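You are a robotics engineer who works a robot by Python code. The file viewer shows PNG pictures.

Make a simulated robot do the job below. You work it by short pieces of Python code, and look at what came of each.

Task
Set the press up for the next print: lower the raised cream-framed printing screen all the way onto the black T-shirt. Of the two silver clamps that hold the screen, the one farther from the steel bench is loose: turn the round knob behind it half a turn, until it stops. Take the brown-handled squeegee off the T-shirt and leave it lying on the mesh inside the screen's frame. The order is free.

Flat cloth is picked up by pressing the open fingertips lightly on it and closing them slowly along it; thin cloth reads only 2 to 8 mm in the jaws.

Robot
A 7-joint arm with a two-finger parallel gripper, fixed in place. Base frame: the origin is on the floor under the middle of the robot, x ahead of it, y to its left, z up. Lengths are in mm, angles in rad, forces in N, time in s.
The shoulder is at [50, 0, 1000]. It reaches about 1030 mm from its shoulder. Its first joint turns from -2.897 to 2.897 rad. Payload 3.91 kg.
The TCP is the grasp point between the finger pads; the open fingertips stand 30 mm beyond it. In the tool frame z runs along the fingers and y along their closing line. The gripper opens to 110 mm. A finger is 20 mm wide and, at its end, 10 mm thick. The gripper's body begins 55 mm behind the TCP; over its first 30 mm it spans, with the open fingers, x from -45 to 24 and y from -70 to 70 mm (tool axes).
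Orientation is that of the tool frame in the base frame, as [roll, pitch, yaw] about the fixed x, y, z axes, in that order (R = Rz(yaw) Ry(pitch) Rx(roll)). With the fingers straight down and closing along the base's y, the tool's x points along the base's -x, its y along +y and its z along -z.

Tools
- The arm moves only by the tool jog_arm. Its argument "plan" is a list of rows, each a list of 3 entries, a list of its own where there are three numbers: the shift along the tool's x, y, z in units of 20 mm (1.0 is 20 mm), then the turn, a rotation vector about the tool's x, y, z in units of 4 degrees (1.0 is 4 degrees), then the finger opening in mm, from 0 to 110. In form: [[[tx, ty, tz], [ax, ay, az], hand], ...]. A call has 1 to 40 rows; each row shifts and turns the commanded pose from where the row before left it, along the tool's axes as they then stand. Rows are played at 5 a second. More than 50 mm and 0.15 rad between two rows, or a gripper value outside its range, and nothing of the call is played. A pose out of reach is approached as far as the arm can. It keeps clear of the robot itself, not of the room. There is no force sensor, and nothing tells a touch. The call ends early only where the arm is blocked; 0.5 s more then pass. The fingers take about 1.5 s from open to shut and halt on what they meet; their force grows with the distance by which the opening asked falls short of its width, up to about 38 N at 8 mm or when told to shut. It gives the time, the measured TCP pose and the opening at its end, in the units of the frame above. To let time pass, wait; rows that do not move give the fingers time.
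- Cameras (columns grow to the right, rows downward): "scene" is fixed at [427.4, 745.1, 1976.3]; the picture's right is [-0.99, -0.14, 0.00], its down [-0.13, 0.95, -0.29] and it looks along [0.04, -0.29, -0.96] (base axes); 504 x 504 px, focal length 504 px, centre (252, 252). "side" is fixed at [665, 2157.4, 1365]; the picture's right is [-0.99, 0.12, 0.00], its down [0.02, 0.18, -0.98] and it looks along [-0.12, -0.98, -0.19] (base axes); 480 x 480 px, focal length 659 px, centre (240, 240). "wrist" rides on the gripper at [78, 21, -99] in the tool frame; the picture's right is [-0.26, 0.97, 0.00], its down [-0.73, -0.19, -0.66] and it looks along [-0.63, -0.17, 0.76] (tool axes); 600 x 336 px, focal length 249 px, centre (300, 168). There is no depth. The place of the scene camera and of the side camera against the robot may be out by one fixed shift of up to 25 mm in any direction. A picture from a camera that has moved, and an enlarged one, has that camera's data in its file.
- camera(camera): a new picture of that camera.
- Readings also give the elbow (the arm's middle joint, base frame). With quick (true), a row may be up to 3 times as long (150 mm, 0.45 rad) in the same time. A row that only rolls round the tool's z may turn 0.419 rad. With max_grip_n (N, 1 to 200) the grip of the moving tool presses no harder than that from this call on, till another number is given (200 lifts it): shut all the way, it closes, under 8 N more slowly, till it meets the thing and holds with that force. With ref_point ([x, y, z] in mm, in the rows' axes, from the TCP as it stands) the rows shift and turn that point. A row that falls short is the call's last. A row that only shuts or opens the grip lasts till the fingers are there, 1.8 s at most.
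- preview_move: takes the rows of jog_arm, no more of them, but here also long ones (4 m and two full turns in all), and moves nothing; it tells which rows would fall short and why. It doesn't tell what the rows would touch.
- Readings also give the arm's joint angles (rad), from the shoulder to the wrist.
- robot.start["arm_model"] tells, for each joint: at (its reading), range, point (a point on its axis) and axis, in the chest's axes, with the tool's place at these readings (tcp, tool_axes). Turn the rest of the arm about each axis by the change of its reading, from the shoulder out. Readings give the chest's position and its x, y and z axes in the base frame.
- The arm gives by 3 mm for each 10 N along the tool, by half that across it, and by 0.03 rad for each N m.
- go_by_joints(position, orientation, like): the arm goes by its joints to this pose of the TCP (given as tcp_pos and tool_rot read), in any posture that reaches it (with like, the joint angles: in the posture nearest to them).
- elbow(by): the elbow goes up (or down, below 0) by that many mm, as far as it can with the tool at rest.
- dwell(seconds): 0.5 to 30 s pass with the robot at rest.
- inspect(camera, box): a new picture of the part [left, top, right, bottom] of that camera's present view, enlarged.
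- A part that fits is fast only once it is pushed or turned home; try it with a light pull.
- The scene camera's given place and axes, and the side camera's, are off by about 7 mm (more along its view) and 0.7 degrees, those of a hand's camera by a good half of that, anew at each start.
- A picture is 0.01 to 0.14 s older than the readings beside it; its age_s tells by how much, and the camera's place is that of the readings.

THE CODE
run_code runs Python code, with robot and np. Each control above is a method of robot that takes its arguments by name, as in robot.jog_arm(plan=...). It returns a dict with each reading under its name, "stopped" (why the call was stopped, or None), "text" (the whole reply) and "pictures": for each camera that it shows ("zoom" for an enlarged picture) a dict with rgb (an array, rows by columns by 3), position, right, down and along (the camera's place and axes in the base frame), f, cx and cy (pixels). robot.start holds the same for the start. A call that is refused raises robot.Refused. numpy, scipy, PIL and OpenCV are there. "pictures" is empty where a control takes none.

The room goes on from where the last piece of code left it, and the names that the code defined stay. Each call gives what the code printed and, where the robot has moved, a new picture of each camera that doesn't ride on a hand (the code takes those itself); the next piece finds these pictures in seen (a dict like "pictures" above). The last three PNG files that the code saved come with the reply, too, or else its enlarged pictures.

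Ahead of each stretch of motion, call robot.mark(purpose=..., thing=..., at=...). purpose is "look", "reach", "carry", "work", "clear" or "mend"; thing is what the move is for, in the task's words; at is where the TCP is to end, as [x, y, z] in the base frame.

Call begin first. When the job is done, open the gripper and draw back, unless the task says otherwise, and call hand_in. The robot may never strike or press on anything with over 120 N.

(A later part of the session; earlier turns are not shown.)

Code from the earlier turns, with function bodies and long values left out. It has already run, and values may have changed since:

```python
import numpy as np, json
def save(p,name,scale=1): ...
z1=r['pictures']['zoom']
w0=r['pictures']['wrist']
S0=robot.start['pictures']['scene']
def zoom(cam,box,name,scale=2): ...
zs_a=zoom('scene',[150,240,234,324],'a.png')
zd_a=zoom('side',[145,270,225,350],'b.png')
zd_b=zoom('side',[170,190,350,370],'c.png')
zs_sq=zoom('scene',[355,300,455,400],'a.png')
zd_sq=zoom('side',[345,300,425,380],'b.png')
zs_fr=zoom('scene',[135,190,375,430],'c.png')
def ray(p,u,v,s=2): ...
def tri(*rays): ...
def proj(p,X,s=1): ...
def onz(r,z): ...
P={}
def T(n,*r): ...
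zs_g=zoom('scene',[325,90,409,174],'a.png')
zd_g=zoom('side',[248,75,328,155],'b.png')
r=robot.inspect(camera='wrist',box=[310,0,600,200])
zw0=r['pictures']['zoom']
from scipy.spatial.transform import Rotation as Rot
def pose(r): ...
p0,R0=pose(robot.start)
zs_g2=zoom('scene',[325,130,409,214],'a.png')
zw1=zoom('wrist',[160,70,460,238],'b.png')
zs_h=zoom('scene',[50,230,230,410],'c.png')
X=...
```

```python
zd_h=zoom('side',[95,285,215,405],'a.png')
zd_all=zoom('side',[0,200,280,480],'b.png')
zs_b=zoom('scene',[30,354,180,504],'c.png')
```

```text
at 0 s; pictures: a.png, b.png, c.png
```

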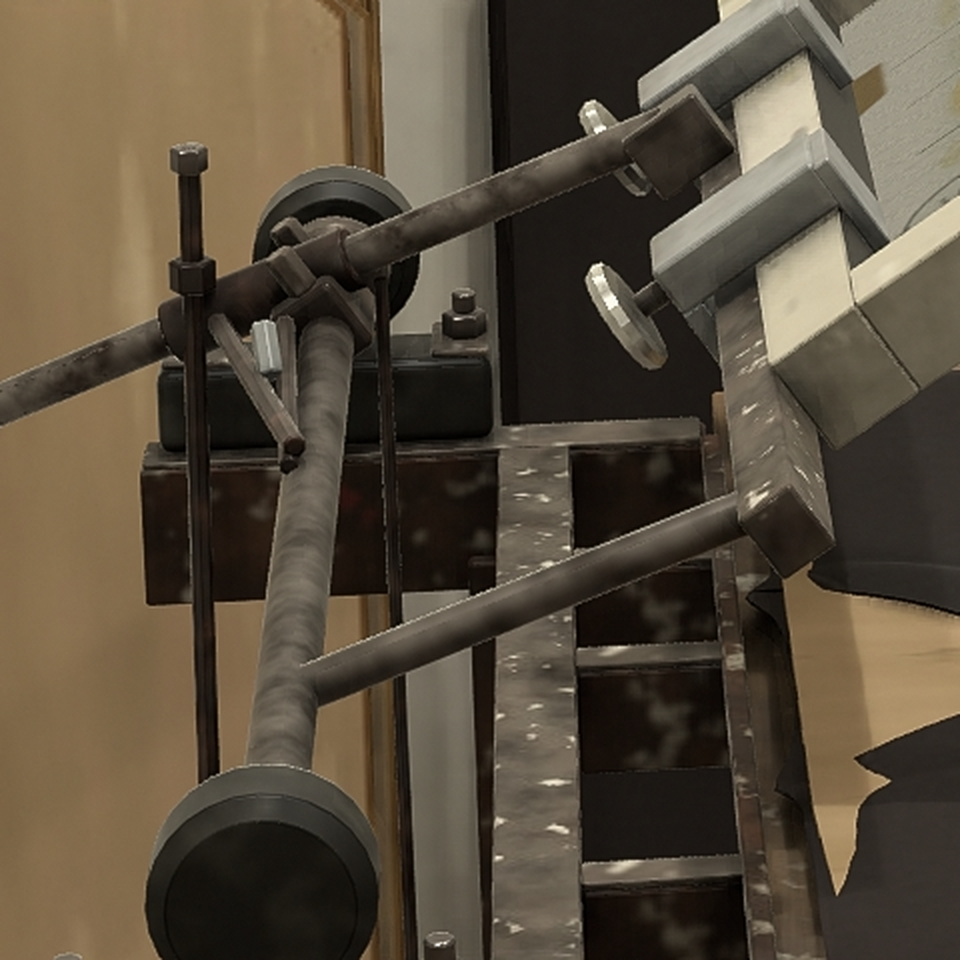

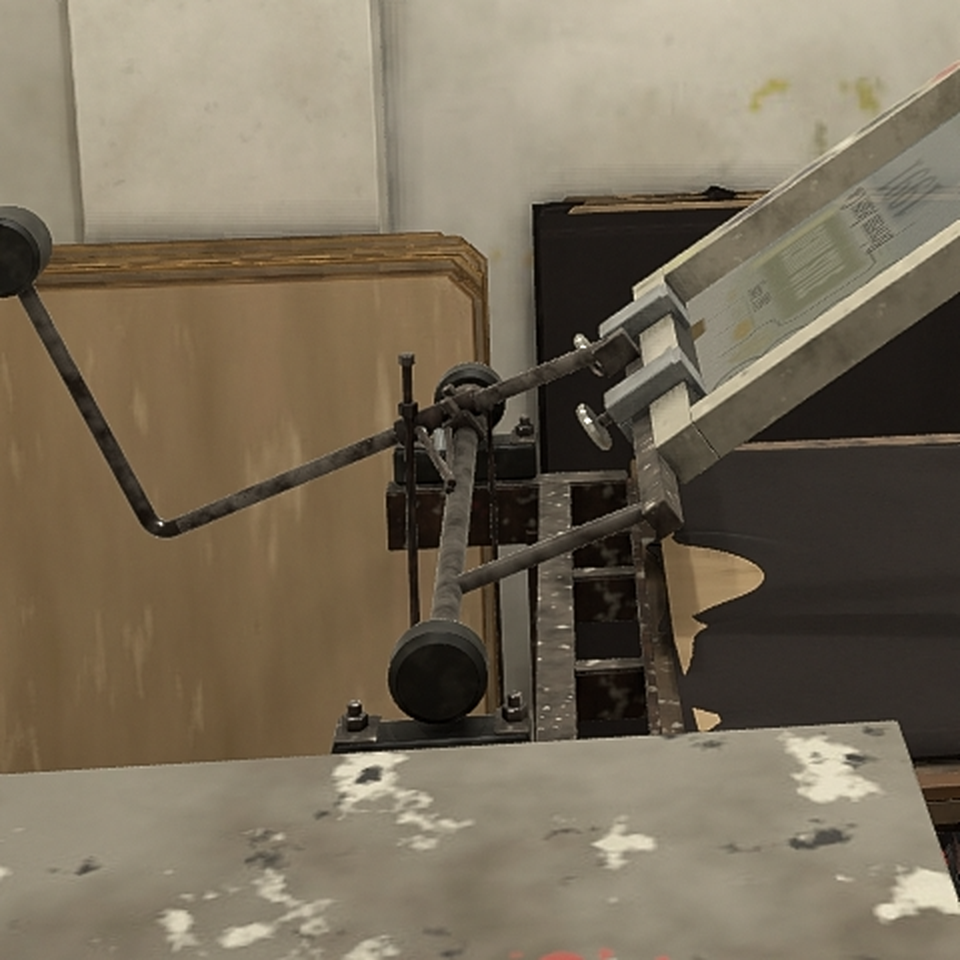

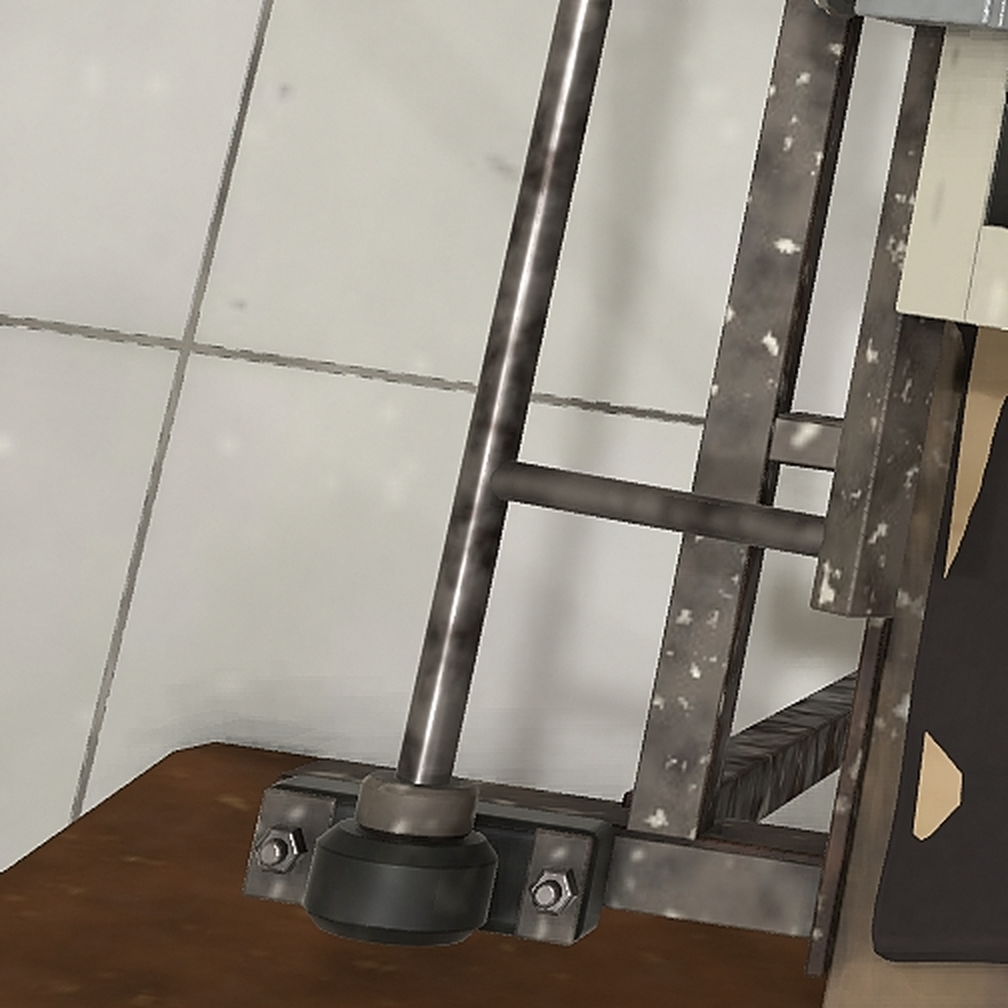

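```python
from scipy.optimize import least_squares
# observations: name -> list of (cam, pic, u, v, sigma(px of 2x picture))
OBS={}
def O(n,*a): OBS.setdefault(n,[]).extend(a)
def s_(p,u,v,sg=3): return ('scene',p,u,v,sg)
def d_(p,u,v,sg=3): return ('side',p,u,v,sg)
def w_(p,u,v,sg=3): return ('wrist',p,u,v,sg)
O('riv1',s_(zs_sq,593,278),d_(zd_sq,509,347))
O('riv2',s_(zs_sq,513,497),d_(zd_sq,520,427))
O('riv3',s_(zs_sq,431,722),d_(zd_sq,532,513))
O('blade_far',s_(zs_sq,763,239),d_(zd_sq,664,350))
O('blade_near',s_(zs_sq,527,904),d_(zd_sq,712,601))
O('h_near',s_(zs_sq,215,756),d_(zd_sq,331,548))
O('h_far',s_(zs_sq,461,99),d_(zd_sq,316,304,6))
O('fr_top_front_ylo',s_(zs_fr,848,40,2),d_(zd_b,629,118,2),w_(zw0,275,133,2))
O('fr_bot_front_ylo',s_(zs_fr,878,65,2),w_(zw0,262,62,2))
O('fr_top_front_yhi',s_(zs_fr,760,983,2),d_(zd_b,812,262,2))
O('fr_bot_front_yhi',s_(zs_fr,796,989,2),d_(zd_b,851,319,2))
O('fr_top_back_yhi',s_(zs_fr,121,883,2),d_(zd_b,113,749,2))
O('fr_top_back_ylo',s_(zs_fr,257,113,2),d_(zd_b,78,502,2),w_(zw0,328,474,2))
O('fr_in_back_ylo',s_(zs_fr,291,151,2),d_(zd_b,127,482,2),w_(zw0,365,452,2))
O('fr_in_back_ylo_bot',s_(zs_fr,325,172,2),d_(zd_b,161,526,2),w_(zw0,361,416,2))
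O('fr_in_front_ylo',s_(zs_fr,792,97,2),d_(zd_b,596,153,2),w_(zw0,351,166,2))
O('fr_in_front_yhi',s_(zs_fr,709,902,2),d_(zd_b,744,284,2))
O('fr_in_back_yhi',s_(zs_fr,175,829,2),d_(zd_b,167,686,2),w_(zw0,916,336,2))
O('fr_in_back_yhi_bot',s_(zs_fr,215,833,3),w_(zw0,900,298,3))
O('cl_back_ylo',s_(zs_a,298,257,5),d_(zd_a,358,300,5))
O('cl_front_ylo',s_(zs_a,551,245,5),d_(zd_a,588,150,5))
O('cl_front_bot_yhi',s_(zs_a,630,470,5),d_(zd_a,679,300,5),w_(zw0,532,392,3))
O('bolt_top',s_(zs_h,320,259),d_(zd_h,188,150),w_(zw0,548,594,3))
O('stud_lo',s_(zs_h,597,156),d_(zd_h,463,291),w_(zw0,436,484,3))
O('stud_hi',s_(zs_b,546,895),d_(zd_all,515,696,2))
O('stud_hi2',s_(zs_b,272,852),d_(zd_all,356,704,2),w_(zw0,1057,443,3))
O('bar_end',s_(zs_b,847,613,4),d_(zd_h,793,482,4))
O('scr1',s_(zs_g2,473,296),d_(zd_g,516,479))
O('scr2',s_(zs_g2,571,308),d_(zd_g,565,479))
# floor points (z=0)
FLOOR=[]
# known points in the tool frame
KN=[]
def K(loc,rd,*obs): 
    p,R=pose(rd); KN.append((p+R@np.array(loc,float),obs))
K([0,65,30],robot.start,s_(zs_g2,391,556,10),d_(zd_g,531,838,4))
K([0,-55,30],robot.start,d_(zd_g,432,815,4))
K([10,55,30],robot.start,w_(zw1,977,85,8)); K([-10,55,30],robot.start,w_(zw1,975,212,8))
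K([10,-55,30],robot.start,w_(zw1,211,265,8)); K([-10,-55,30],robot.start,w_(zw1,265,360,8))
def corr(p,cam,x):
    q=dict(p)
    i={'scene':3,'side':9,'wrist':15}[cam]
    B=np.stack([p['right'],p['down'],p['along']],1)
    U,_,Vt=np.linalg.svd(B);B=U@Vt
    q['position']=p['position']+B@x[i:i+3]+(x[0:3] if cam!='wrist' else 0)
    B2=B@Rot.from_rotvec(x[i+3:i+6]).as_matrix()
    q['right'],q['down'],q['along']=B2.T
    return q
def BA(verbose=True):
    global X,PT
    names=list(OBS)
    init=[tri(*[ray(o[1],o[2],o[3]) for o in OBS[n]])[0] for n in names]
    sig=np.array([13]*3+[5,5,9,.008,.008,.008]*2+[3,3,4.5,.0045,.0045,.0045])
    def f(v):
        x=v[:21];res=list(x/sig);cache={}
        def C(o):
            k=id(o[1])
            if k not in cache: cache[k]=corr(o[1],o[0],x)
            return cache[k]
        for j,n in enumerate(names):
            for o in OBS[n]:
                res+=list((proj(C(o),v[21+3*j:24+3*j],2)-[o[2],o[3]])/o[4])
        for Xk,obs in KN:
            for o in obs: res+=list((proj(C(o),Xk,2)-[o[2],o[3]])/o[4])
        g=lambda n:v[21+3*names.index(n):24+3*names.index(n)]
        res+=list(extra(g))
        return np.array(res)
    s=least_squares(f,np.r_[np.zeros(21),np.concatenate(init)],x_scale=np.r_[sig,np.ones(3*len(names))*3],loss='soft_l1')
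    X=s.x[:21];PT={n:s.x[21+3*j:24+3*j] for j,n in enumerate(names)}
    cov=np.linalg.inv(s.jac.T@s.jac);sd=np.sqrt(np.diag(cov))
    print('cost',s.cost,'shift',X[:3],'\nscene',X[3:6],np.degrees(X[6:9]),'\nside',X[9:12],np.degrees(X[12:15]),'\nwrist',X[15:18],np.degrees(X[18:21]))
    if verbose:
        for j,n in enumerate(names): print(n,PT[n],sd[21+3*j:24+3*j],[np.round(proj(corr(o[1],o[0],X),PT[n],2)-[o[2],o[3]]).tolist() for o in OBS[n]])
        for Xk,obs in KN: print(Xk,[np.round(proj(corr(o[1],o[0],X),Xk,2)-[o[2],o[3]]).tolist() for o in obs])
def extra(g):
    return [(g('fr_top_front_ylo')[2]-g('fr_top_front_yhi')[2])/0.7,(g('fr_top_back_ylo')[2]-g('fr_top_back_yhi')[2])/0.7,(g('stud_lo')[2]-g('stud_hi')[2])/1,(g('stud_hi2')[2]-g('stud_hi')[2])/1,(g('riv1')[2]-g('riv3')[2])/0.5]
BA()
```

```text
cost 10.604461994837648 shift [  4.6  -5.2 -14.5] 
scene [-0.1  0.7  2.5] [-0.2  0.2  0.4] 
side [-0.7  0.3  4.1] [-0.2 -0.1  0.1] 
wrist [-4.   1.2  2.6] [-0.   0.2 -0.1]
riv1 [ 79.2 526.1 783.7] [2.5 2.2 3.3] [[-1.0, -0.0], [1.0, -0.0]]
riv2 [ 95.2 578.5 783.8] [2.4 2.3 3.3] [[-0.0, -0.0], [0.0, -0.0]]
riv3 [111.1 631.1 783.7] [2.4 2.4 3.3] [[0.0, -0.0], [-0.0, 0.0]]
blade_far [ 37.7 510.3 775.8] [2.7 2.3 3.5] [[1.0, 0.0], [-1.0, 0.0]]
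blade_near [ 85.7 667.6 776.6] [2.5 2.5 3.4] [[1.0, 0.0], [-1.0, 0.0]]
h_near [158.9 645.  783.3] [2.2 2.4 3.2] [[-0.0, -0.0], [0.0, -0.0]]
h_far [111.1 488.  782.5] [2.4 2.2 3.6] [[-0.0, -0.0], [1.0, -0.0]]
fr_top_front_ylo [ 320.6  357.2 1077.9] [1.  1.1 1.5] [[1.0, -0.0], [-2.0, 0.0], [0.0, -0.0]]
fr_bot_front_ylo [ 303.2  357.6 1054.2] [1.1 1.1 2.8] [[0.0, 0.0], [-0.0, 0.0]]
fr_top_front_yhi [ 321.4  761.  1077.9] [1.6 2.8 1.5] [[0.0, 0.0], [-0.0, -0.0]]
fr_bot_front_yhi [ 304.2  761.9 1053.7] [1.7 2.8 1.8] [[-1.0, -0.0], [1.0, -0.0]]
fr_top_back_yhi [611.  760.8 880.8] [2.6 3.  2.7] [[-1.0, -0.0], [1.0, 1.0]]
fr_top_back_ylo [610.1 356.6 880.7] [2.4 2.1 2.7] [[0.0, -0.0], [0.0, -0.0], [1.0, 1.0]]
fr_in_back_ylo [585.7 382.5 897.3] [2.3 2.2 2.7] [[0.0, 2.0], [0.0, -0.0], [-2.0, 1.0]]
fr_in_back_ylo_bot [569.  384.5 874.3] [2.3 2.5 3. ] [[-0.0, 2.0], [-1.0, -1.0], [-3.0, -1.0]]
fr_in_front_ylo [ 342.   382.3 1064.1] [1.  1.1 1.6] [[-0.0, -0.0], [-1.0, -0.0], [-0.0, -1.0]]
fr_in_front_yhi [ 343.2  733.1 1063.8] [1.5 2.6 1.7] [[-0.0, -0.0], [0.0, -0.0]]
fr_in_back_yhi [586.7 732.2 897.9] [2.5 2.8 2.7] [[-1.0, -1.0], [1.0, 0.0], [0.0, 0.0]]
fr_in_back_yhi_bot [569.8 731.4 876. ] [2.8 3.  4.4] [[-0.0, -0.0], [0.0, -1.0]]
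cl_back_ylo [639.9 466.9 880.9] [2.6 2.2 3. ] [[-1.0, -0.0], [1.0, 0.0]]
cl_front_ylo [589.2 466.8 913. ] [2.3 2.  2.7] [[-1.0, -0.0], [1.0, 0.0]]
cl_front_bot_yhi [571.8 500.1 887.8] [2.3 2.  2.8] [[-1.0, -0.0], [0.0, -0.0], [0.0, -1.0]]
bolt_top [782.7 518.7 877.4] [3.3 2.6 3.1] [[-0.0, -1.0], [1.0, 1.0], [2.0, 1.0]]
stud_lo [699.5 444.4 803.4] [3.  2.5 3.4] [[-0.0, 0.0], [0.0, 2.0], [-1.0, 1.0]]
stud_hi [700.7 949.6 802.8] [3.4 4.1 3.4] [[1.0, 0.0], [-1.0, -1.0]]
stud_hi2 [788.6 948.6 802.6] [3.8 4.2 3.5] [[1.0, -0.0], [-1.0, -1.0], [2.0, -1.0]]
bar_end [609.9 848.3 878.5] [2.8 3.5 2.9] [[2.0, 1.0], [-2.0, -0.0]]
scr1 [ 323.3  403.2 1344.5] [0.9 1.4 1. ] [[0.0, 0.0], [-0.0, 0.0]]
scr2 [ 312.2  403.2 1344.4] [0.8 1.3 1.1] [[0.0, 0.0], [-0.0, 0.0]]
[ 317.1  397.2 1265.7] [[-1.0, -2.0], [2.0, 0.0]]
[ 317.2  277.2 1265.9] [[1.0, -1.0]]
[ 307.1  387.1 1265.7] [[-6.0, 1.0]]
[ 327.1  387.2 1265.7] [[-5.0, 1.0]]
[ 307.2  277.1 1265.9] [[4.0, -0.0]]
[ 327.2  277.2 1265.9] [[8.0, 4.0]]
at 0 s; pictures: none, as the robot has not moved
```

```python
def cs(p): return corr(p,'scene',X)
def cd(p): return corr(p,'side',X)
def cw(p): return corr(p,'wrist',X)
def onax(r,i,val):
    o,d=r; return o+d*(val-o[i])/d[i]
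def T2(n,*r):
    x,e=tri(*r);P[n]=x;print(n,x,e);return x
# shaft
for u,v in [(280,760),(322,360),(300,560)]:
    print('shaft',onax(ray(cd(zd_h),u,v),0,744.5))
for y in (955,965,975): print('bearing',onax(ray(cd(zd_all),437,677),1,y))
for z in (820,825,830): print([onax(ray(cs(zs_b),u,v),2,z) for u,v in [(423,775),(585,0),(398,915)]])
T2('knob1',ray(cs(zs_a),245,358),ray(cd(zd_a),322,402))
T2('knob2',ray(cs(zs_h),592,663),ray(cd(zd_a),339,653))
print('knob1 edges', onax(ray(cs(zs_a),258,265),2,P['knob1'][2]),onax(ray(cs(zs_a),245,454),2,P['knob1'][2]))
print('knob2 side', [onax(ray(cd(zd_a),u,v),1,P['knob2'][1]) for u,v in [(285,579),(303,573),(378,733),(396,724)]])
print('knob1 side', [onax(ray(cd(zd_a),u,v),1,P['knob1'][1]) for u,v in [(275,334),(290,330),(357,473),(372,467)]])
T2('rod_end',ray(cs(zs_a),250,602),ray(cd(zd_a),385,368))
T2('blk_top',ray(cs(zs_a),297,640),ray(cd(zd_a),440,320))
T2('blk_back',ray(cs(zs_a),190,643),ray(cd(zd_a),333,393))
T2('blk_front',ray(cs(zs_a),383,672),ray(cd(zd_a),504,402))
T2('cl_back_yhi',ray(cs(zs_a),267,426),ray(cd(zd_a),360,340))
T2('cl2_back_yhi',ray(cs(zs_h),599,707),ray(cd(zd_a),381,592))
print('cl2 back bottom',onax(ray(cd(zd_a),425,652),1,P['cl2_back_yhi'][1]),onax(ray(cd(zd_a),478,720),1,P['cl2_back_yhi'][1]))
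T2('rod_hub',ray(cs(zs_h),462,295),ray(cd(zd_h),348,253))
T2('railtop',ray(cs(zs_a),150,393),ray(cd(zd_h),498,448))
T2('railtop2',ray(cs(zs_b),777,415),ray(cd(zd_h),582,862))
T2('bearing_blk',ray(cs(zs_a),140,170),ray(cd(zd_h),487,335))
print('bearing top',onax(ray(cd(zd_h),337,167),1,432))
print('table',T2('tb',ray(cs(zs_b),947,577),ray(cd(zd_h),837,893)))
print('sq bottom',onax(ray(cd(zd_sq),497,657),1,654), onax(ray(cd(zd_sq),497,557),1,654),onax(ray(cd(zd_sq),710,636),1,667.6))
print('sq handle', onax(ray(cs(zs_sq),163,737),2,773),onax(ray(cs(zs_sq),398,97),2,773))
```

```text
shaft [744.5 816.5 795.9]
shaft [744.5 495.7 799. ]
shaft [744.5 677.9 799.4]
bearing [742.7 955.  818.6]
bearing [742. 965. 823.]
bearing [741.4 975.  827.5]
[array([742.1, 917.9, 820. ]), array([741.4, 678.7, 820. ]), array([740.9, 957.9, 820. ])]
[array([740.7, 917.1, 825. ]), array([740., 679., 825.]), array([739.5, 956.9, 825. ])]
[array([739.4, 916.3, 830. ]), array([738.7, 679.3, 830. ]), array([738.2, 956. , 830. ])]
knob1 [649.1 483.  863. ] [0.5, 0.5]
knob2 [649.3 658.6 863.3] [0.6, 0.6]
knob1 edges [650.4 464.9 863. ] [646.4 501.1 863. ]
knob2 side [array([658.8, 658.6, 878.6]), array([655.3, 658.6, 879.7]), array([641.4, 658.6, 846.5]), array([637.9, 658.6, 848.2])]
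knob1 side [array([658.4, 483. , 878.5]), array([655.2, 483. , 879.3]), array([641.4, 483. , 846.5]), array([638.2, 483. , 847.8])]
rod_end [636.2 532.8 884.4] [0.2, 0.2]
blk_top [624.5 540.9 896.6] [0.1, 0.1]
blk_back [646.7 541.1 881.6] [0.3, 0.3]
blk_front [611.3 541.2 878.4] [0.0, 0.0]
cl_back_yhi [640.1 499.3 881. ] [0.3, 0.3]
cl2_back_yhi [640.7 675.5 880.7] [0.1, 0.1]
cl2 back bottom [632.4 675.5 868.2] [622.4 675.5 854. ]
rod_hub [734.  519.  841.9] [0.2, 0.2]
railtop [688.9 467.9 756.8] [0.2, 0.2]
railtop2 [665.8 802.  756.4] [0.0, 0.0]
bearing_blk [692.9 428.5 783.2] [0.6, 0.6]
bearing top [740.3 432.  844.8]
tb [599.2 844.5 762.7] [0.2, 0.2]
table [599.2 844.5 762.7]
sq bottom [125.7 654.  761.4] [126.6 654.  783.1] [ 85.6 667.6 769.1]
sq handle [168.4 641.5 773. ] [123.2 487.5 773. ]
at 0 s; pictures: none, as the robot has not moved
```

```python
from scipy.spatial.transform import Slerp
from scipy.interpolate import CubicSpline, PchipInterpolator
CMD=[p0.copy(),R0.copy(),110.0]
def Rxz(x,z):
    z=np.array(z,float);z/=np.linalg.norm(z);x=np.array(x,float);x-=z*(x@z);x/=np.linalg.norm(x)
    return np.stack([x,np.cross(z,x),z],1)
def rows_of(poses,start=None):
    p,R=(CMD[0],CMD[1]) if start is None else start[:2]
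    rows=[]
    for q,Q,w in poses:
        rows.append([(R.T@(q-p)/20).tolist(),(np.degrees(Rot.from_matrix(R.T@Q).as_rotvec())/4).tolist(),float(np.clip(w,0,110))])
        p,R=q,Q
    return rows
def ease(n,a=0.3):
    t=np.linspace(0,1,1001); v=np.minimum(1,np.minimum(t,1-t)/a+0.12); s=np.cumsum(v); s=(s-s[0])/(s[-1]-s[0])
    return np.interp(np.arange(1,n+1)/n,t,s)
def flow(wps,vmax=40,wmax=0.12,start=None,blend=35,a=0.3):
    # smooth path through waypoints (pos,R,width), corners rounded
    st=CMD if start is None else start
    W=[tuple(st)]+[(np.array(p,float),R,w) for p,R,w in wps]
    L=[max(np.linalg.norm(W[i+1][0]-W[i][0]),Rot.from_matrix(W[i][1].T@W[i+1][1]).magnitude()*vmax/wmax,1e-3) for i in range(len(W)-1)]
    S=np.r_[0,np.cumsum(L)]; N=600; s=np.linspace(0,S[-1],N)
    pos=np.stack([np.interp(s,S,[w[0][k] for w in W]) for k in range(3)],1)
    q=Slerp(S,Rot.from_matrix([w[1] for w in W]))(s).as_quat()
    for i in range(1,N):
        if q[i]@q[i-1]<0:q[i]*=-1
    A=np.c_[pos,q]; h=int(blend/S[-1]*N); B=A.copy()
    for i in range(N):
        k=min(h,i,N-1-i); B[i]=A[i-k:i+k+1].mean(0)
    wd=np.interp(s,S,[w[2] for w in W])
    n=max(1,int(np.ceil(S[-1]/vmax)))
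    while True:
        e=ease(n,a)
        if np.max(np.diff(np.r_[0,e]))*S[-1]<=vmax: break
        n+=1
    out=[]
    for t in e:
        b=np.array([np.interp(t*S[-1],s,B[:,k]) for k in range(7)])
        out.append((b[:3],Rot.from_quat(b[3:]).as_matrix(),float(np.interp(t*S[-1],s,wd))))
    return out
LOG=[]
def run(poses,**kw):
    global last
    for i in range(0,len(poses),40):
        ch=poses[i:i+40]
        r=robot.jog_arm(plan=rows_of(ch),**kw); last=r
        CMD[:]=[ch[-1][0].copy(),ch[-1][1].copy(),ch[-1][2]]
        p,R=pose(r)
        print('t',r['time'],'tcp',p,'err',p-CMD[0],'rot err deg',np.degrees(Rot.from_matrix(R@CMD[1].T).as_rotvec()),'w',r['width'],'stopped',r['stopped'],'q',r['joint angles'],'elbow',r['elbow'])
        LOG.append(r)
        if r['stopped']: print(r['text']); break
    return r
def prev(poses,start=None):
    r=robot.preview_move(plan=rows_of(poses,start)); print(r['text']); return r
tilt=np.arctan2(1077.9-880.75,610.55-321.0); print(np.degrees(tilt))
H=np.array([741.5,0,817.0])
U=np.array([-np.cos(tilt),0,np.sin(tilt)]);Nn=np.array([np.sin(tilt),0,np.cos(tilt)])
barc=np.array([331.8,480,1071.0])
G=barc+Nn*12; RG=Rxz([0,-1,0],-Nn)
PRE=G+Nn*60
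path1=flow([(G+Nn*110+np.array([-15,-15,10]),RG,62),(PRE,RG,62)])
print(len(path1)); prev(path1)
def down(a,p=G,R=RG):
    M=Rot.from_rotvec([0,-a,0]).as_matrix(); return H+M@(p-H),M@R
print(down(tilt))
wq=np.array([0.957,-0.291,0]); RS=Rxz([-0.291,-0.957,0],[0,0,-1])
prev([(PRE,RG,62),(G,RG,62),(*down(tilt/2),0),(*down(tilt),0),(np.array([103.5,576.3,795]),RS,110),(np.array([430,560,800]),Rxz([0,-1,0],[0,0,-1]),110)])
for u,v in [(340,268),(465,284),(500,300)]: print(onz(ray(cs(S0),u,v,1),762))
print(T2('boards',ray(cs(S0),176,72,1),ray(cd(zd_all),447,278)))
print(onz(ray(cs(S0),195,213,1),0))
```

```text
34.25032749189312
20
every row is in reach
(array([259.9, 480. , 808.4]), array([[ 0., -1.,  0.],
       [-1.,  0.,  0.],
       [ 0., -0., -1.]]))
every row is in reach
[258.3 399.6 762. ]
[-46.4 399.5 762. ]
[-130.5  428.1  762. ]
boards [767.1 -93.2 775.9] [15.5, 15.5]
[767.1 -93.2 775.9]
[763.2  27.6   0. ]
at 0 s; pictures: scene, side
```

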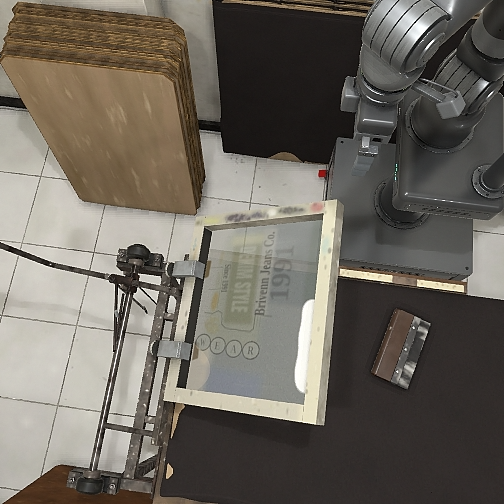

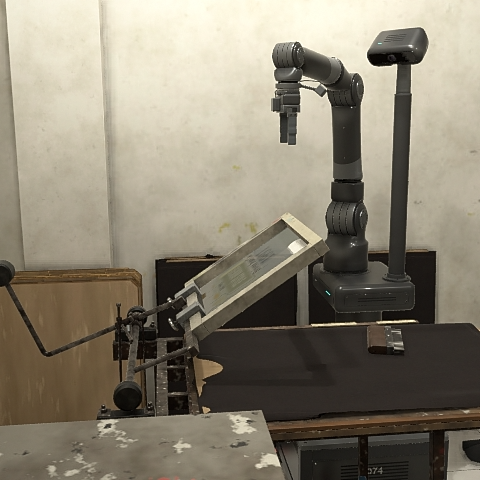

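```python
robot.mark(purpose='reach',thing='front bar of the printing screen',at=G.tolist())
path1=flow([(G+Nn*110+np.array([-15,-15,10]),RG,62),(PRE,RG,62)],wmax=0.14,a=0.2)
r1=run(path1)
w1=robot.camera(camera='wrist')['pictures']['wrist']; save(w1,'a.png',2)
zd1=zoom('side',[235,150,335,250],'b.png')
zs1=zoom('scene',[270,170,390,290],'c.png')
p,R=pose(r1)
for n in ['fr_top_front_yhi','fr_in_front_yhi','fr_top_back_yhi']: print(n,proj(cw(w1),PT[n],2))
for l in ([0,41,30],[0,-41,30],[0,31,30],[0,-31,30]): print(l,proj(cd(zd1),p+R@l,2),proj(cs(zs1),p+R@l,2),proj(cw(w1),p+R@l,2))
```

```text
t 3.9 tcp [ 371.8  480.  1129.7] err [-0.5  0.  -0.8] rot err deg [-0.1 -0.1 -0. ] w 61.9 stopped None q [-0.744, 0.539, 0.143, 1.234, 0.382, 1.758, -0.691] elbow [230.9, 173.2, 1342.7]
fr_top_front_yhi [720.4 548.6]
fr_in_front_yhi [678.3 535.3]
fr_top_back_yhi [295.3 599.6]
[0, 41, 30] [591.2 480.3] [550.5 706.4] [747.7 223.4]
[0, -41, 30] [341.8 654. ] [202.2 726. ] [479.7 284.2]
[0, 31, 30] [560.7 501.5] [506.  708.9] [712.4 231.4]
[0, -31, 30] [372.2 632.8] [242.7 723.7] [509.9 277.3]
at 4 s; pictures: scene, side, a.png, b.png, c.png
```

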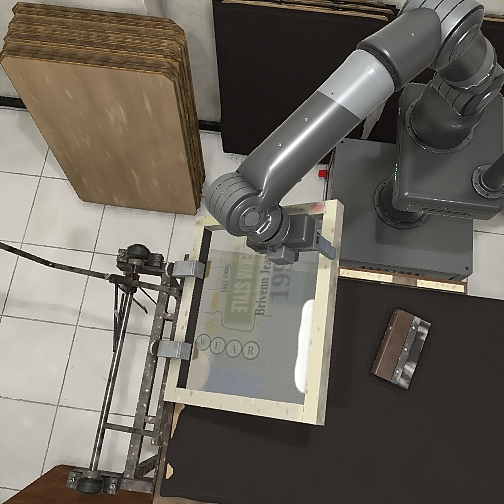

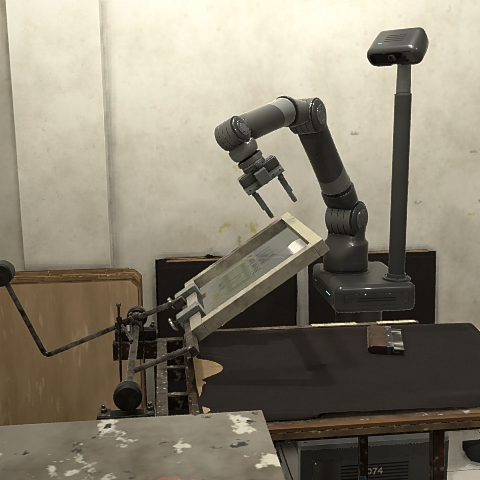

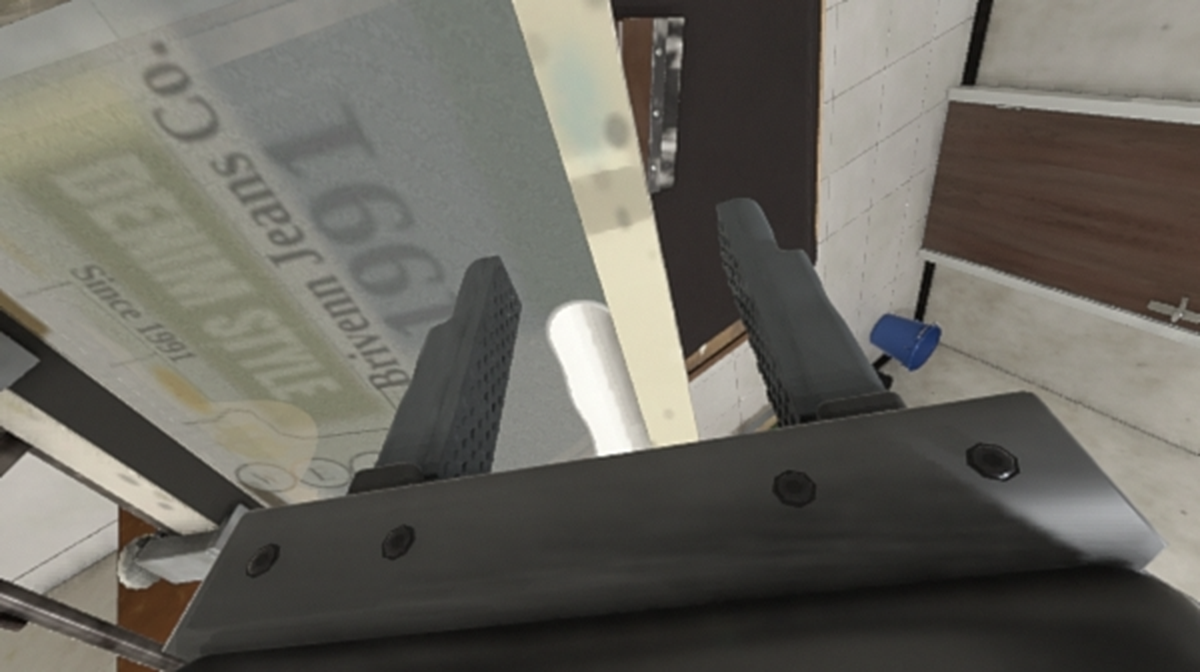

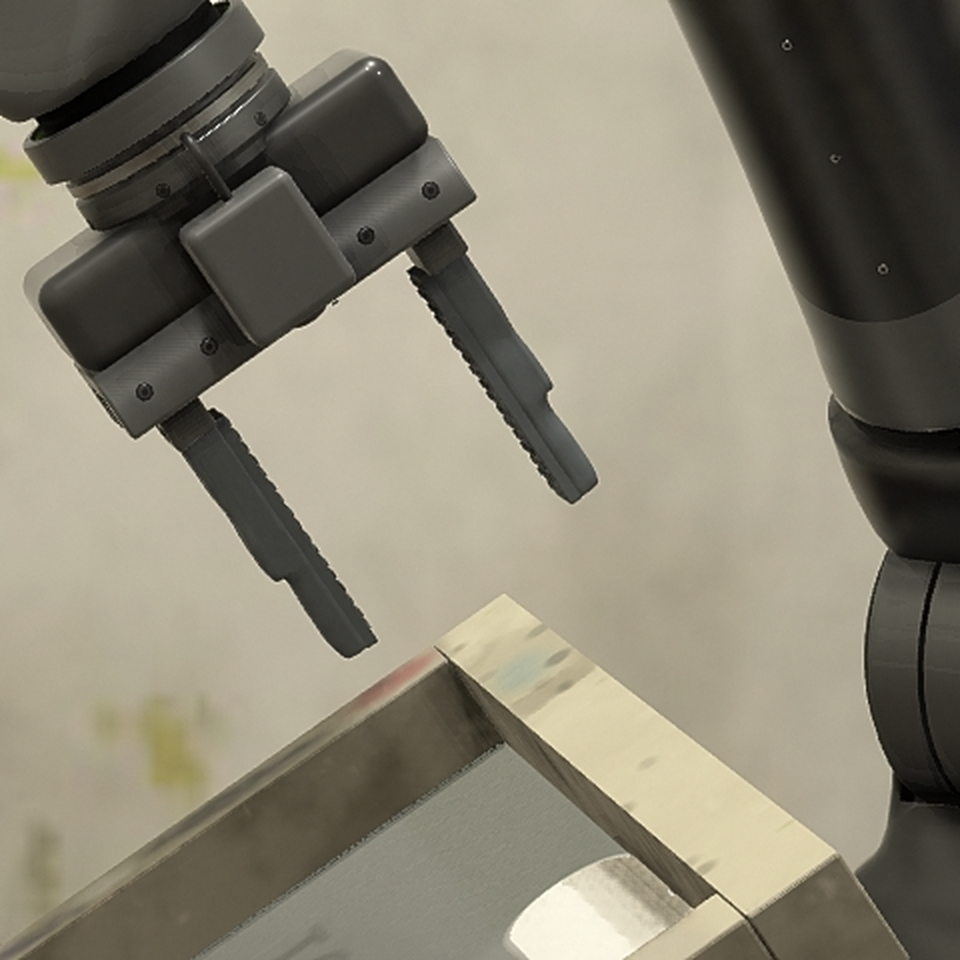

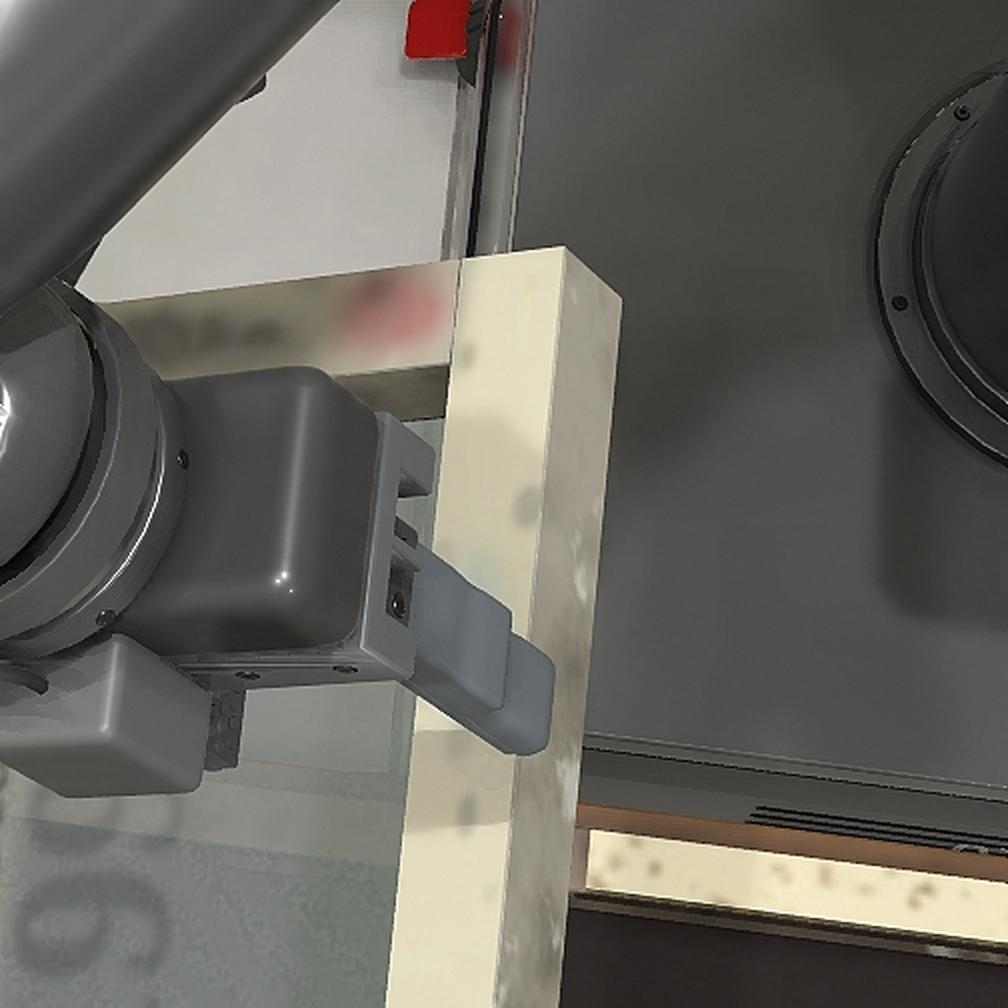

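```python
r=run(flow([(G,RG,50)],vmax=20)+[(G,RG,0)],max_grip_n=20)
if r['stopped'] is None and 18<r['width']<30:
    robot.mark(purpose='work',thing='lower the printing screen onto the T-shirt',at=down(tilt)[0].tolist())
    e=ease(20,0.3)
    r=run([(*down(t*tilt),0) for t in e])
r2=r
zd2=zoom('side',[170,290,350,440],'a.png')
zd2b=zoom('side',[280,300,360,380],'b.png')
w2=robot.camera(camera='wrist')['pictures']['wrist']; save(w2,'c.png',2)
```

```text
t 7.1 tcp [ 338.7  479.9 1081. ] err [ 0.1 -0.1  0.1] rot err deg [-0.  -0.1 -0. ] w 26.0 stopped None q [-0.764, 0.508, 0.161, 1.41, 0.386, 1.611, -0.712] elbow [218.0, 171.1, 1345.1]
t 11.4 tcp [261.7 480.6 810.8] err [1.8 0.6 2.4] rot err deg [ 0.2 -0.1  0. ] w 26.0 stopped None q [-1.147, 0.595, 0.01, 1.951, -0.01, 0.592, -0.407] elbow [160.3, 243.3, 1325.3]
at 11 s; pictures: scene, side, a.png, b.png, c.png
```

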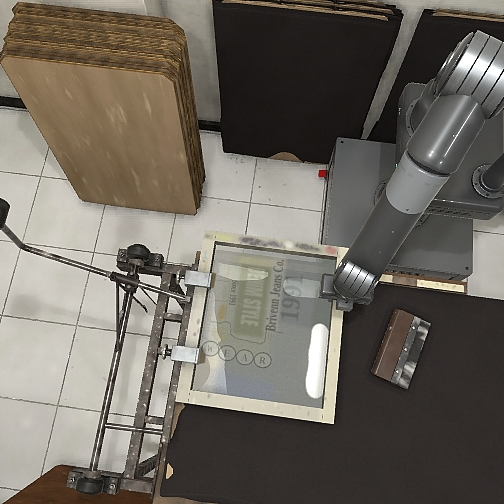

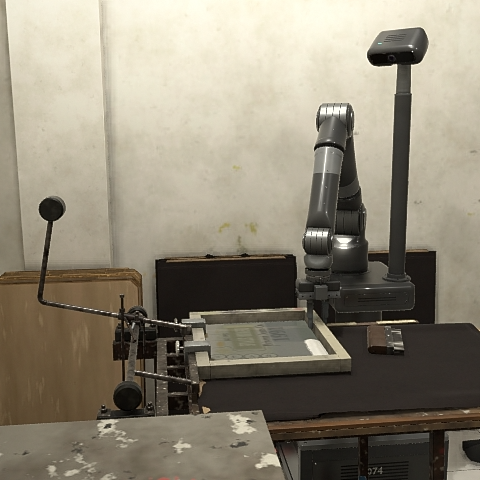

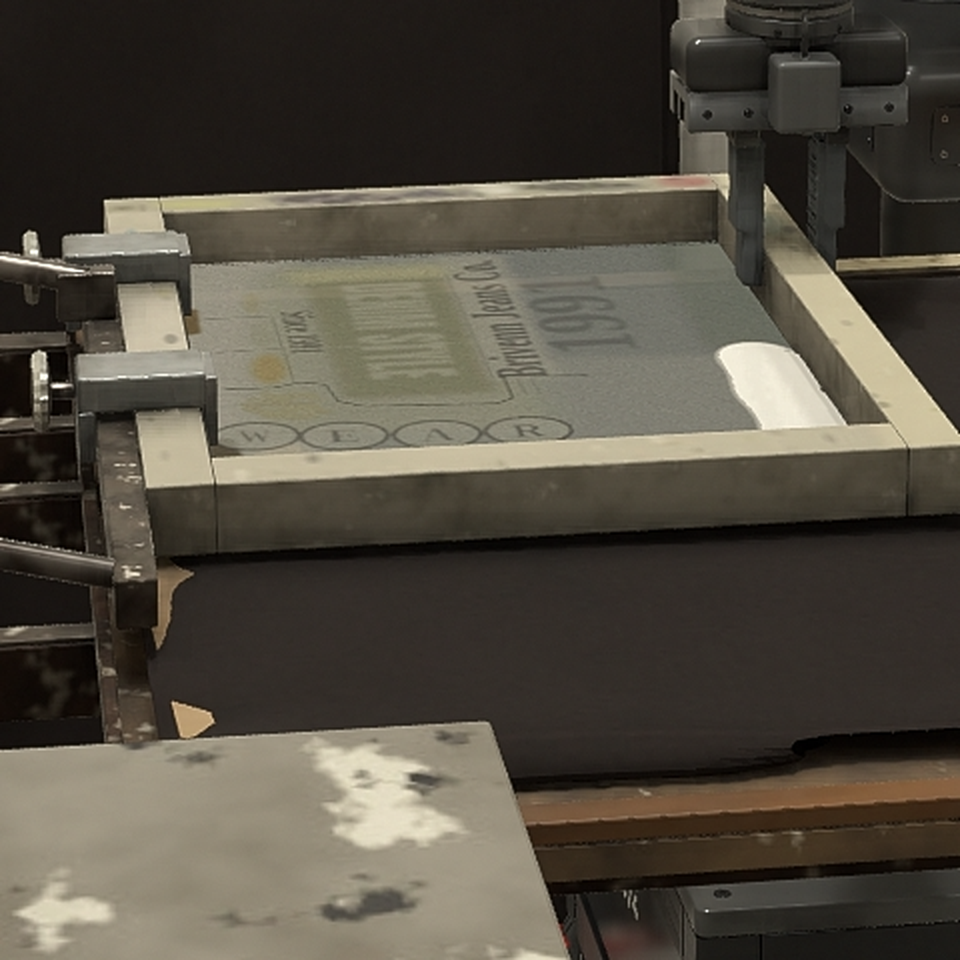

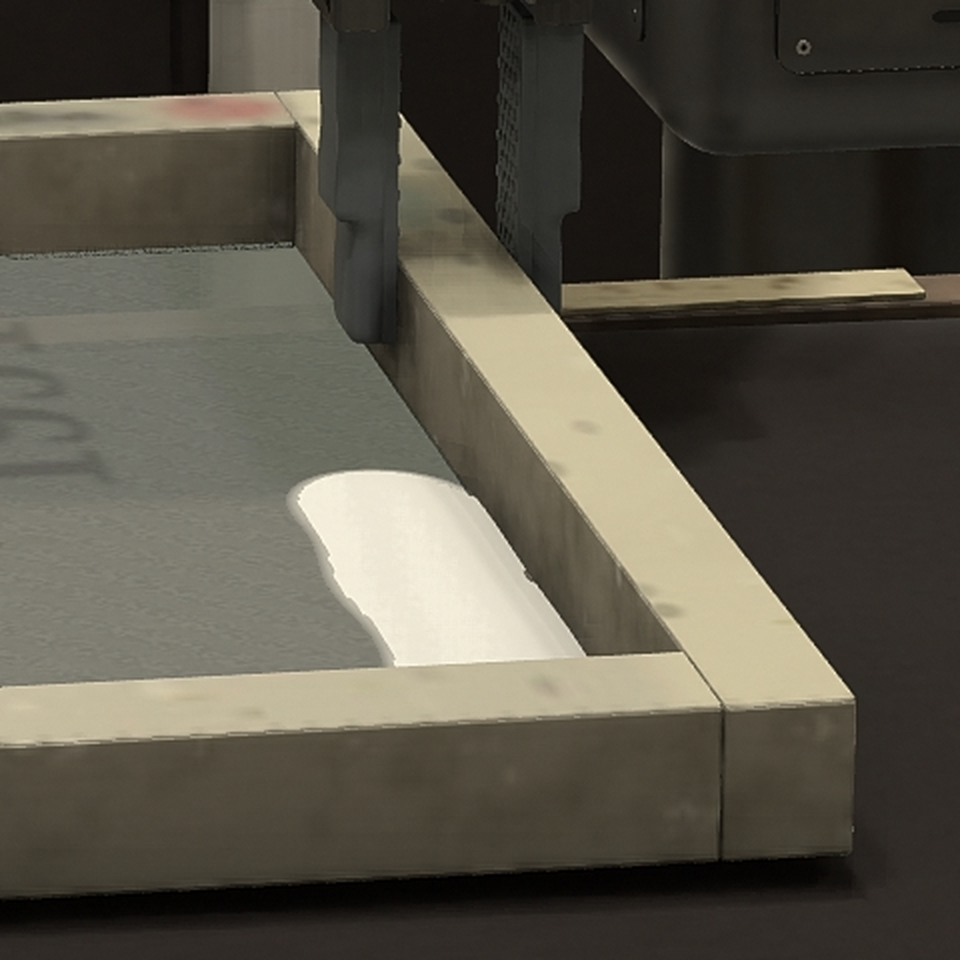

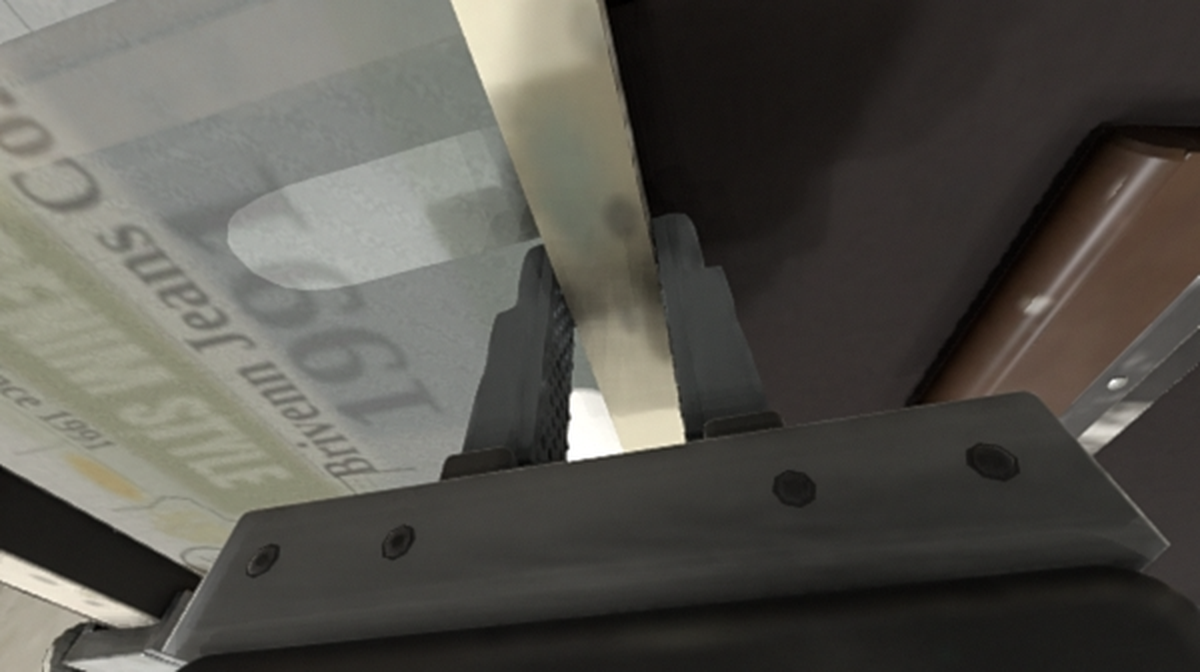

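```python
for uv in [(855,699),(852,853)]: print(onax(ray(cd(zd2b),*uv),1,761))
print(onax(ray(cd(zd2),146,489),1,761),onax(ray(cd(zd2),217,554),1,761))
pz=CMD[0].copy();Rz=CMD[1].copy()
r3=run([(pz+np.array([0.8,0,-d]),Rz,0) for d in (2.5,5,7)])
zd3=zoom('side',[280,300,360,380],'a.png')
```

```text
[247.6 761.  799.1]
[247.2 761.  768. ]
[599.  761.  796.4] [569.7 761.  766.1]
t 12.3 tcp [262.6 482.5 808.8] err [1.9 2.5 7.4] rot err deg [ 0.3 -0.   0. ] w 25.9 stopped None q [-1.145, 0.6, 0.014, 1.951, -0.01, 0.586, -0.407] elbow [161.4, 245.9, 1324.2]
at 12 s; pictures: scene, side, a.png
```

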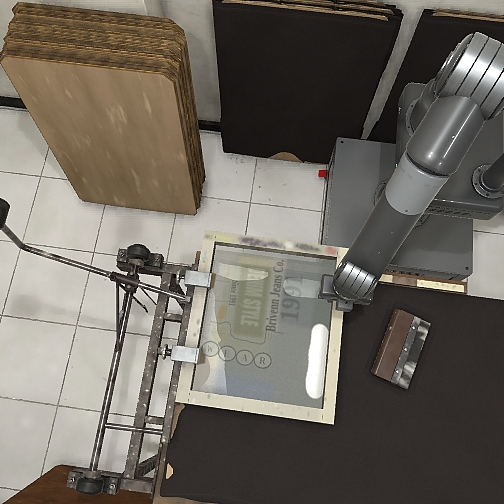

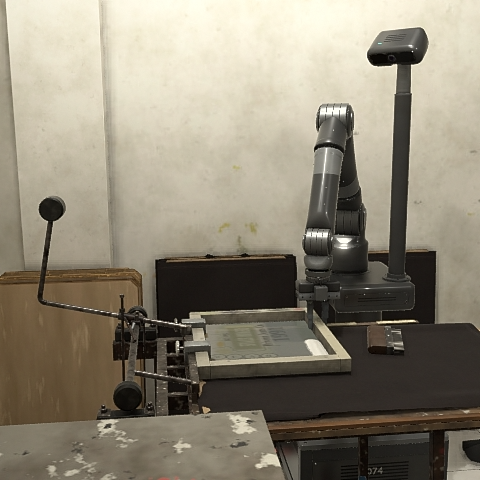

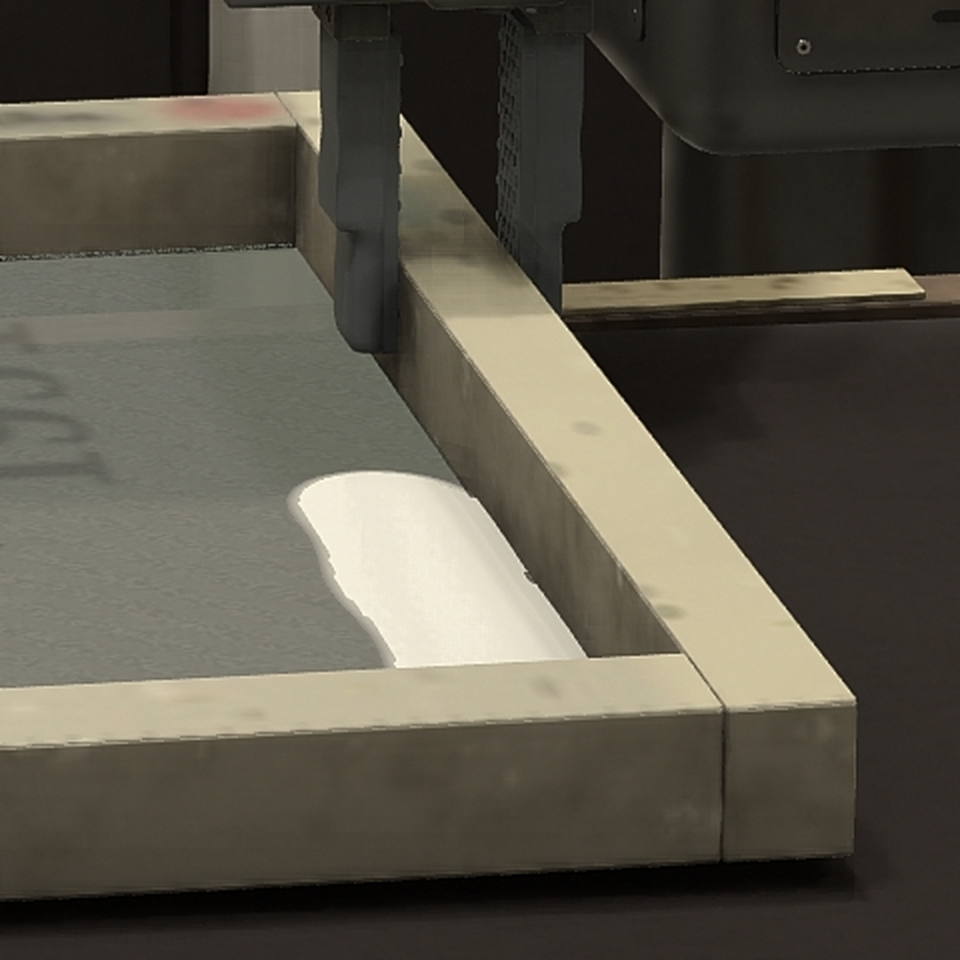

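```python
robot.mark(purpose='clear',thing='printing screen',at=[262,481,850])
r=run([(np.array([262.,481,807.5]),Rz,40),(np.array([262.,481,809]),Rz,44)])
SQ=np.array([103.5,576.3,794.5])
robot.mark(purpose='reach',thing='brown-handled squeegee',at=SQ.tolist())
r4=run(flow([(np.array([260.,482,866]),Rz,60),(SQ+[8,-5,68],RS,110),(SQ+[0,0,36],RS,110)],blend=25))
w4=robot.camera(camera='wrist')['pictures']['wrist']; save(w4,'a.png',2)
zd4=zoom('side',[345,290,425,370],'b.png')
zd4b=zoom('side',[280,300,360,380],'c.png')
p,R=pose(r4)
for n in ['riv1','riv2','riv3','blade_far','h_far']: print(n,proj(cw(w4),PT[n],2))
for l in ([-10,65,30],[-10,-65,30],[-10,55,30],[-10,-55,30]): print(l,proj(cd(zd4),p+R@l,2))
```

```text
t 13.2 tcp [262.4 480.2 808.5] err [ 0.4 -0.8 -0.5] rot err deg [ 0.3 -0.   0. ] w 43.7 stopped None q [-1.143, 0.6, 0.012, 1.955, -0.01, 0.583, -0.407] elbow [161.4, 245.9, 1324.2]
t 15.5 tcp [103.4 577.2 829.8] err [-0.1  0.9 -0.7] rot err deg [ 0.3 -0.5  0.3] w 109.6 stopped None q [-1.513, 0.649, -0.044, 1.773, 0.031, 0.712, 0.173] elbow [69.8, 286.1, 1312.4]
riv1 [589.7  19.2]
riv2 [636.1 218.8]
riv3 [665.5 344.7]
blade_far [ 720.1 -186.8]
h_far [377.1 -65.4]
[-10, 65, 30] [798.1 508.2]
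[-10, -65, 30] [176.8 472.6]
[-10, 55, 30] [749.8 505.4]
[-10, -55, 30] [224.1 475.3]
at 15 s; pictures: scene, side, a.png, b.png, c.png
```

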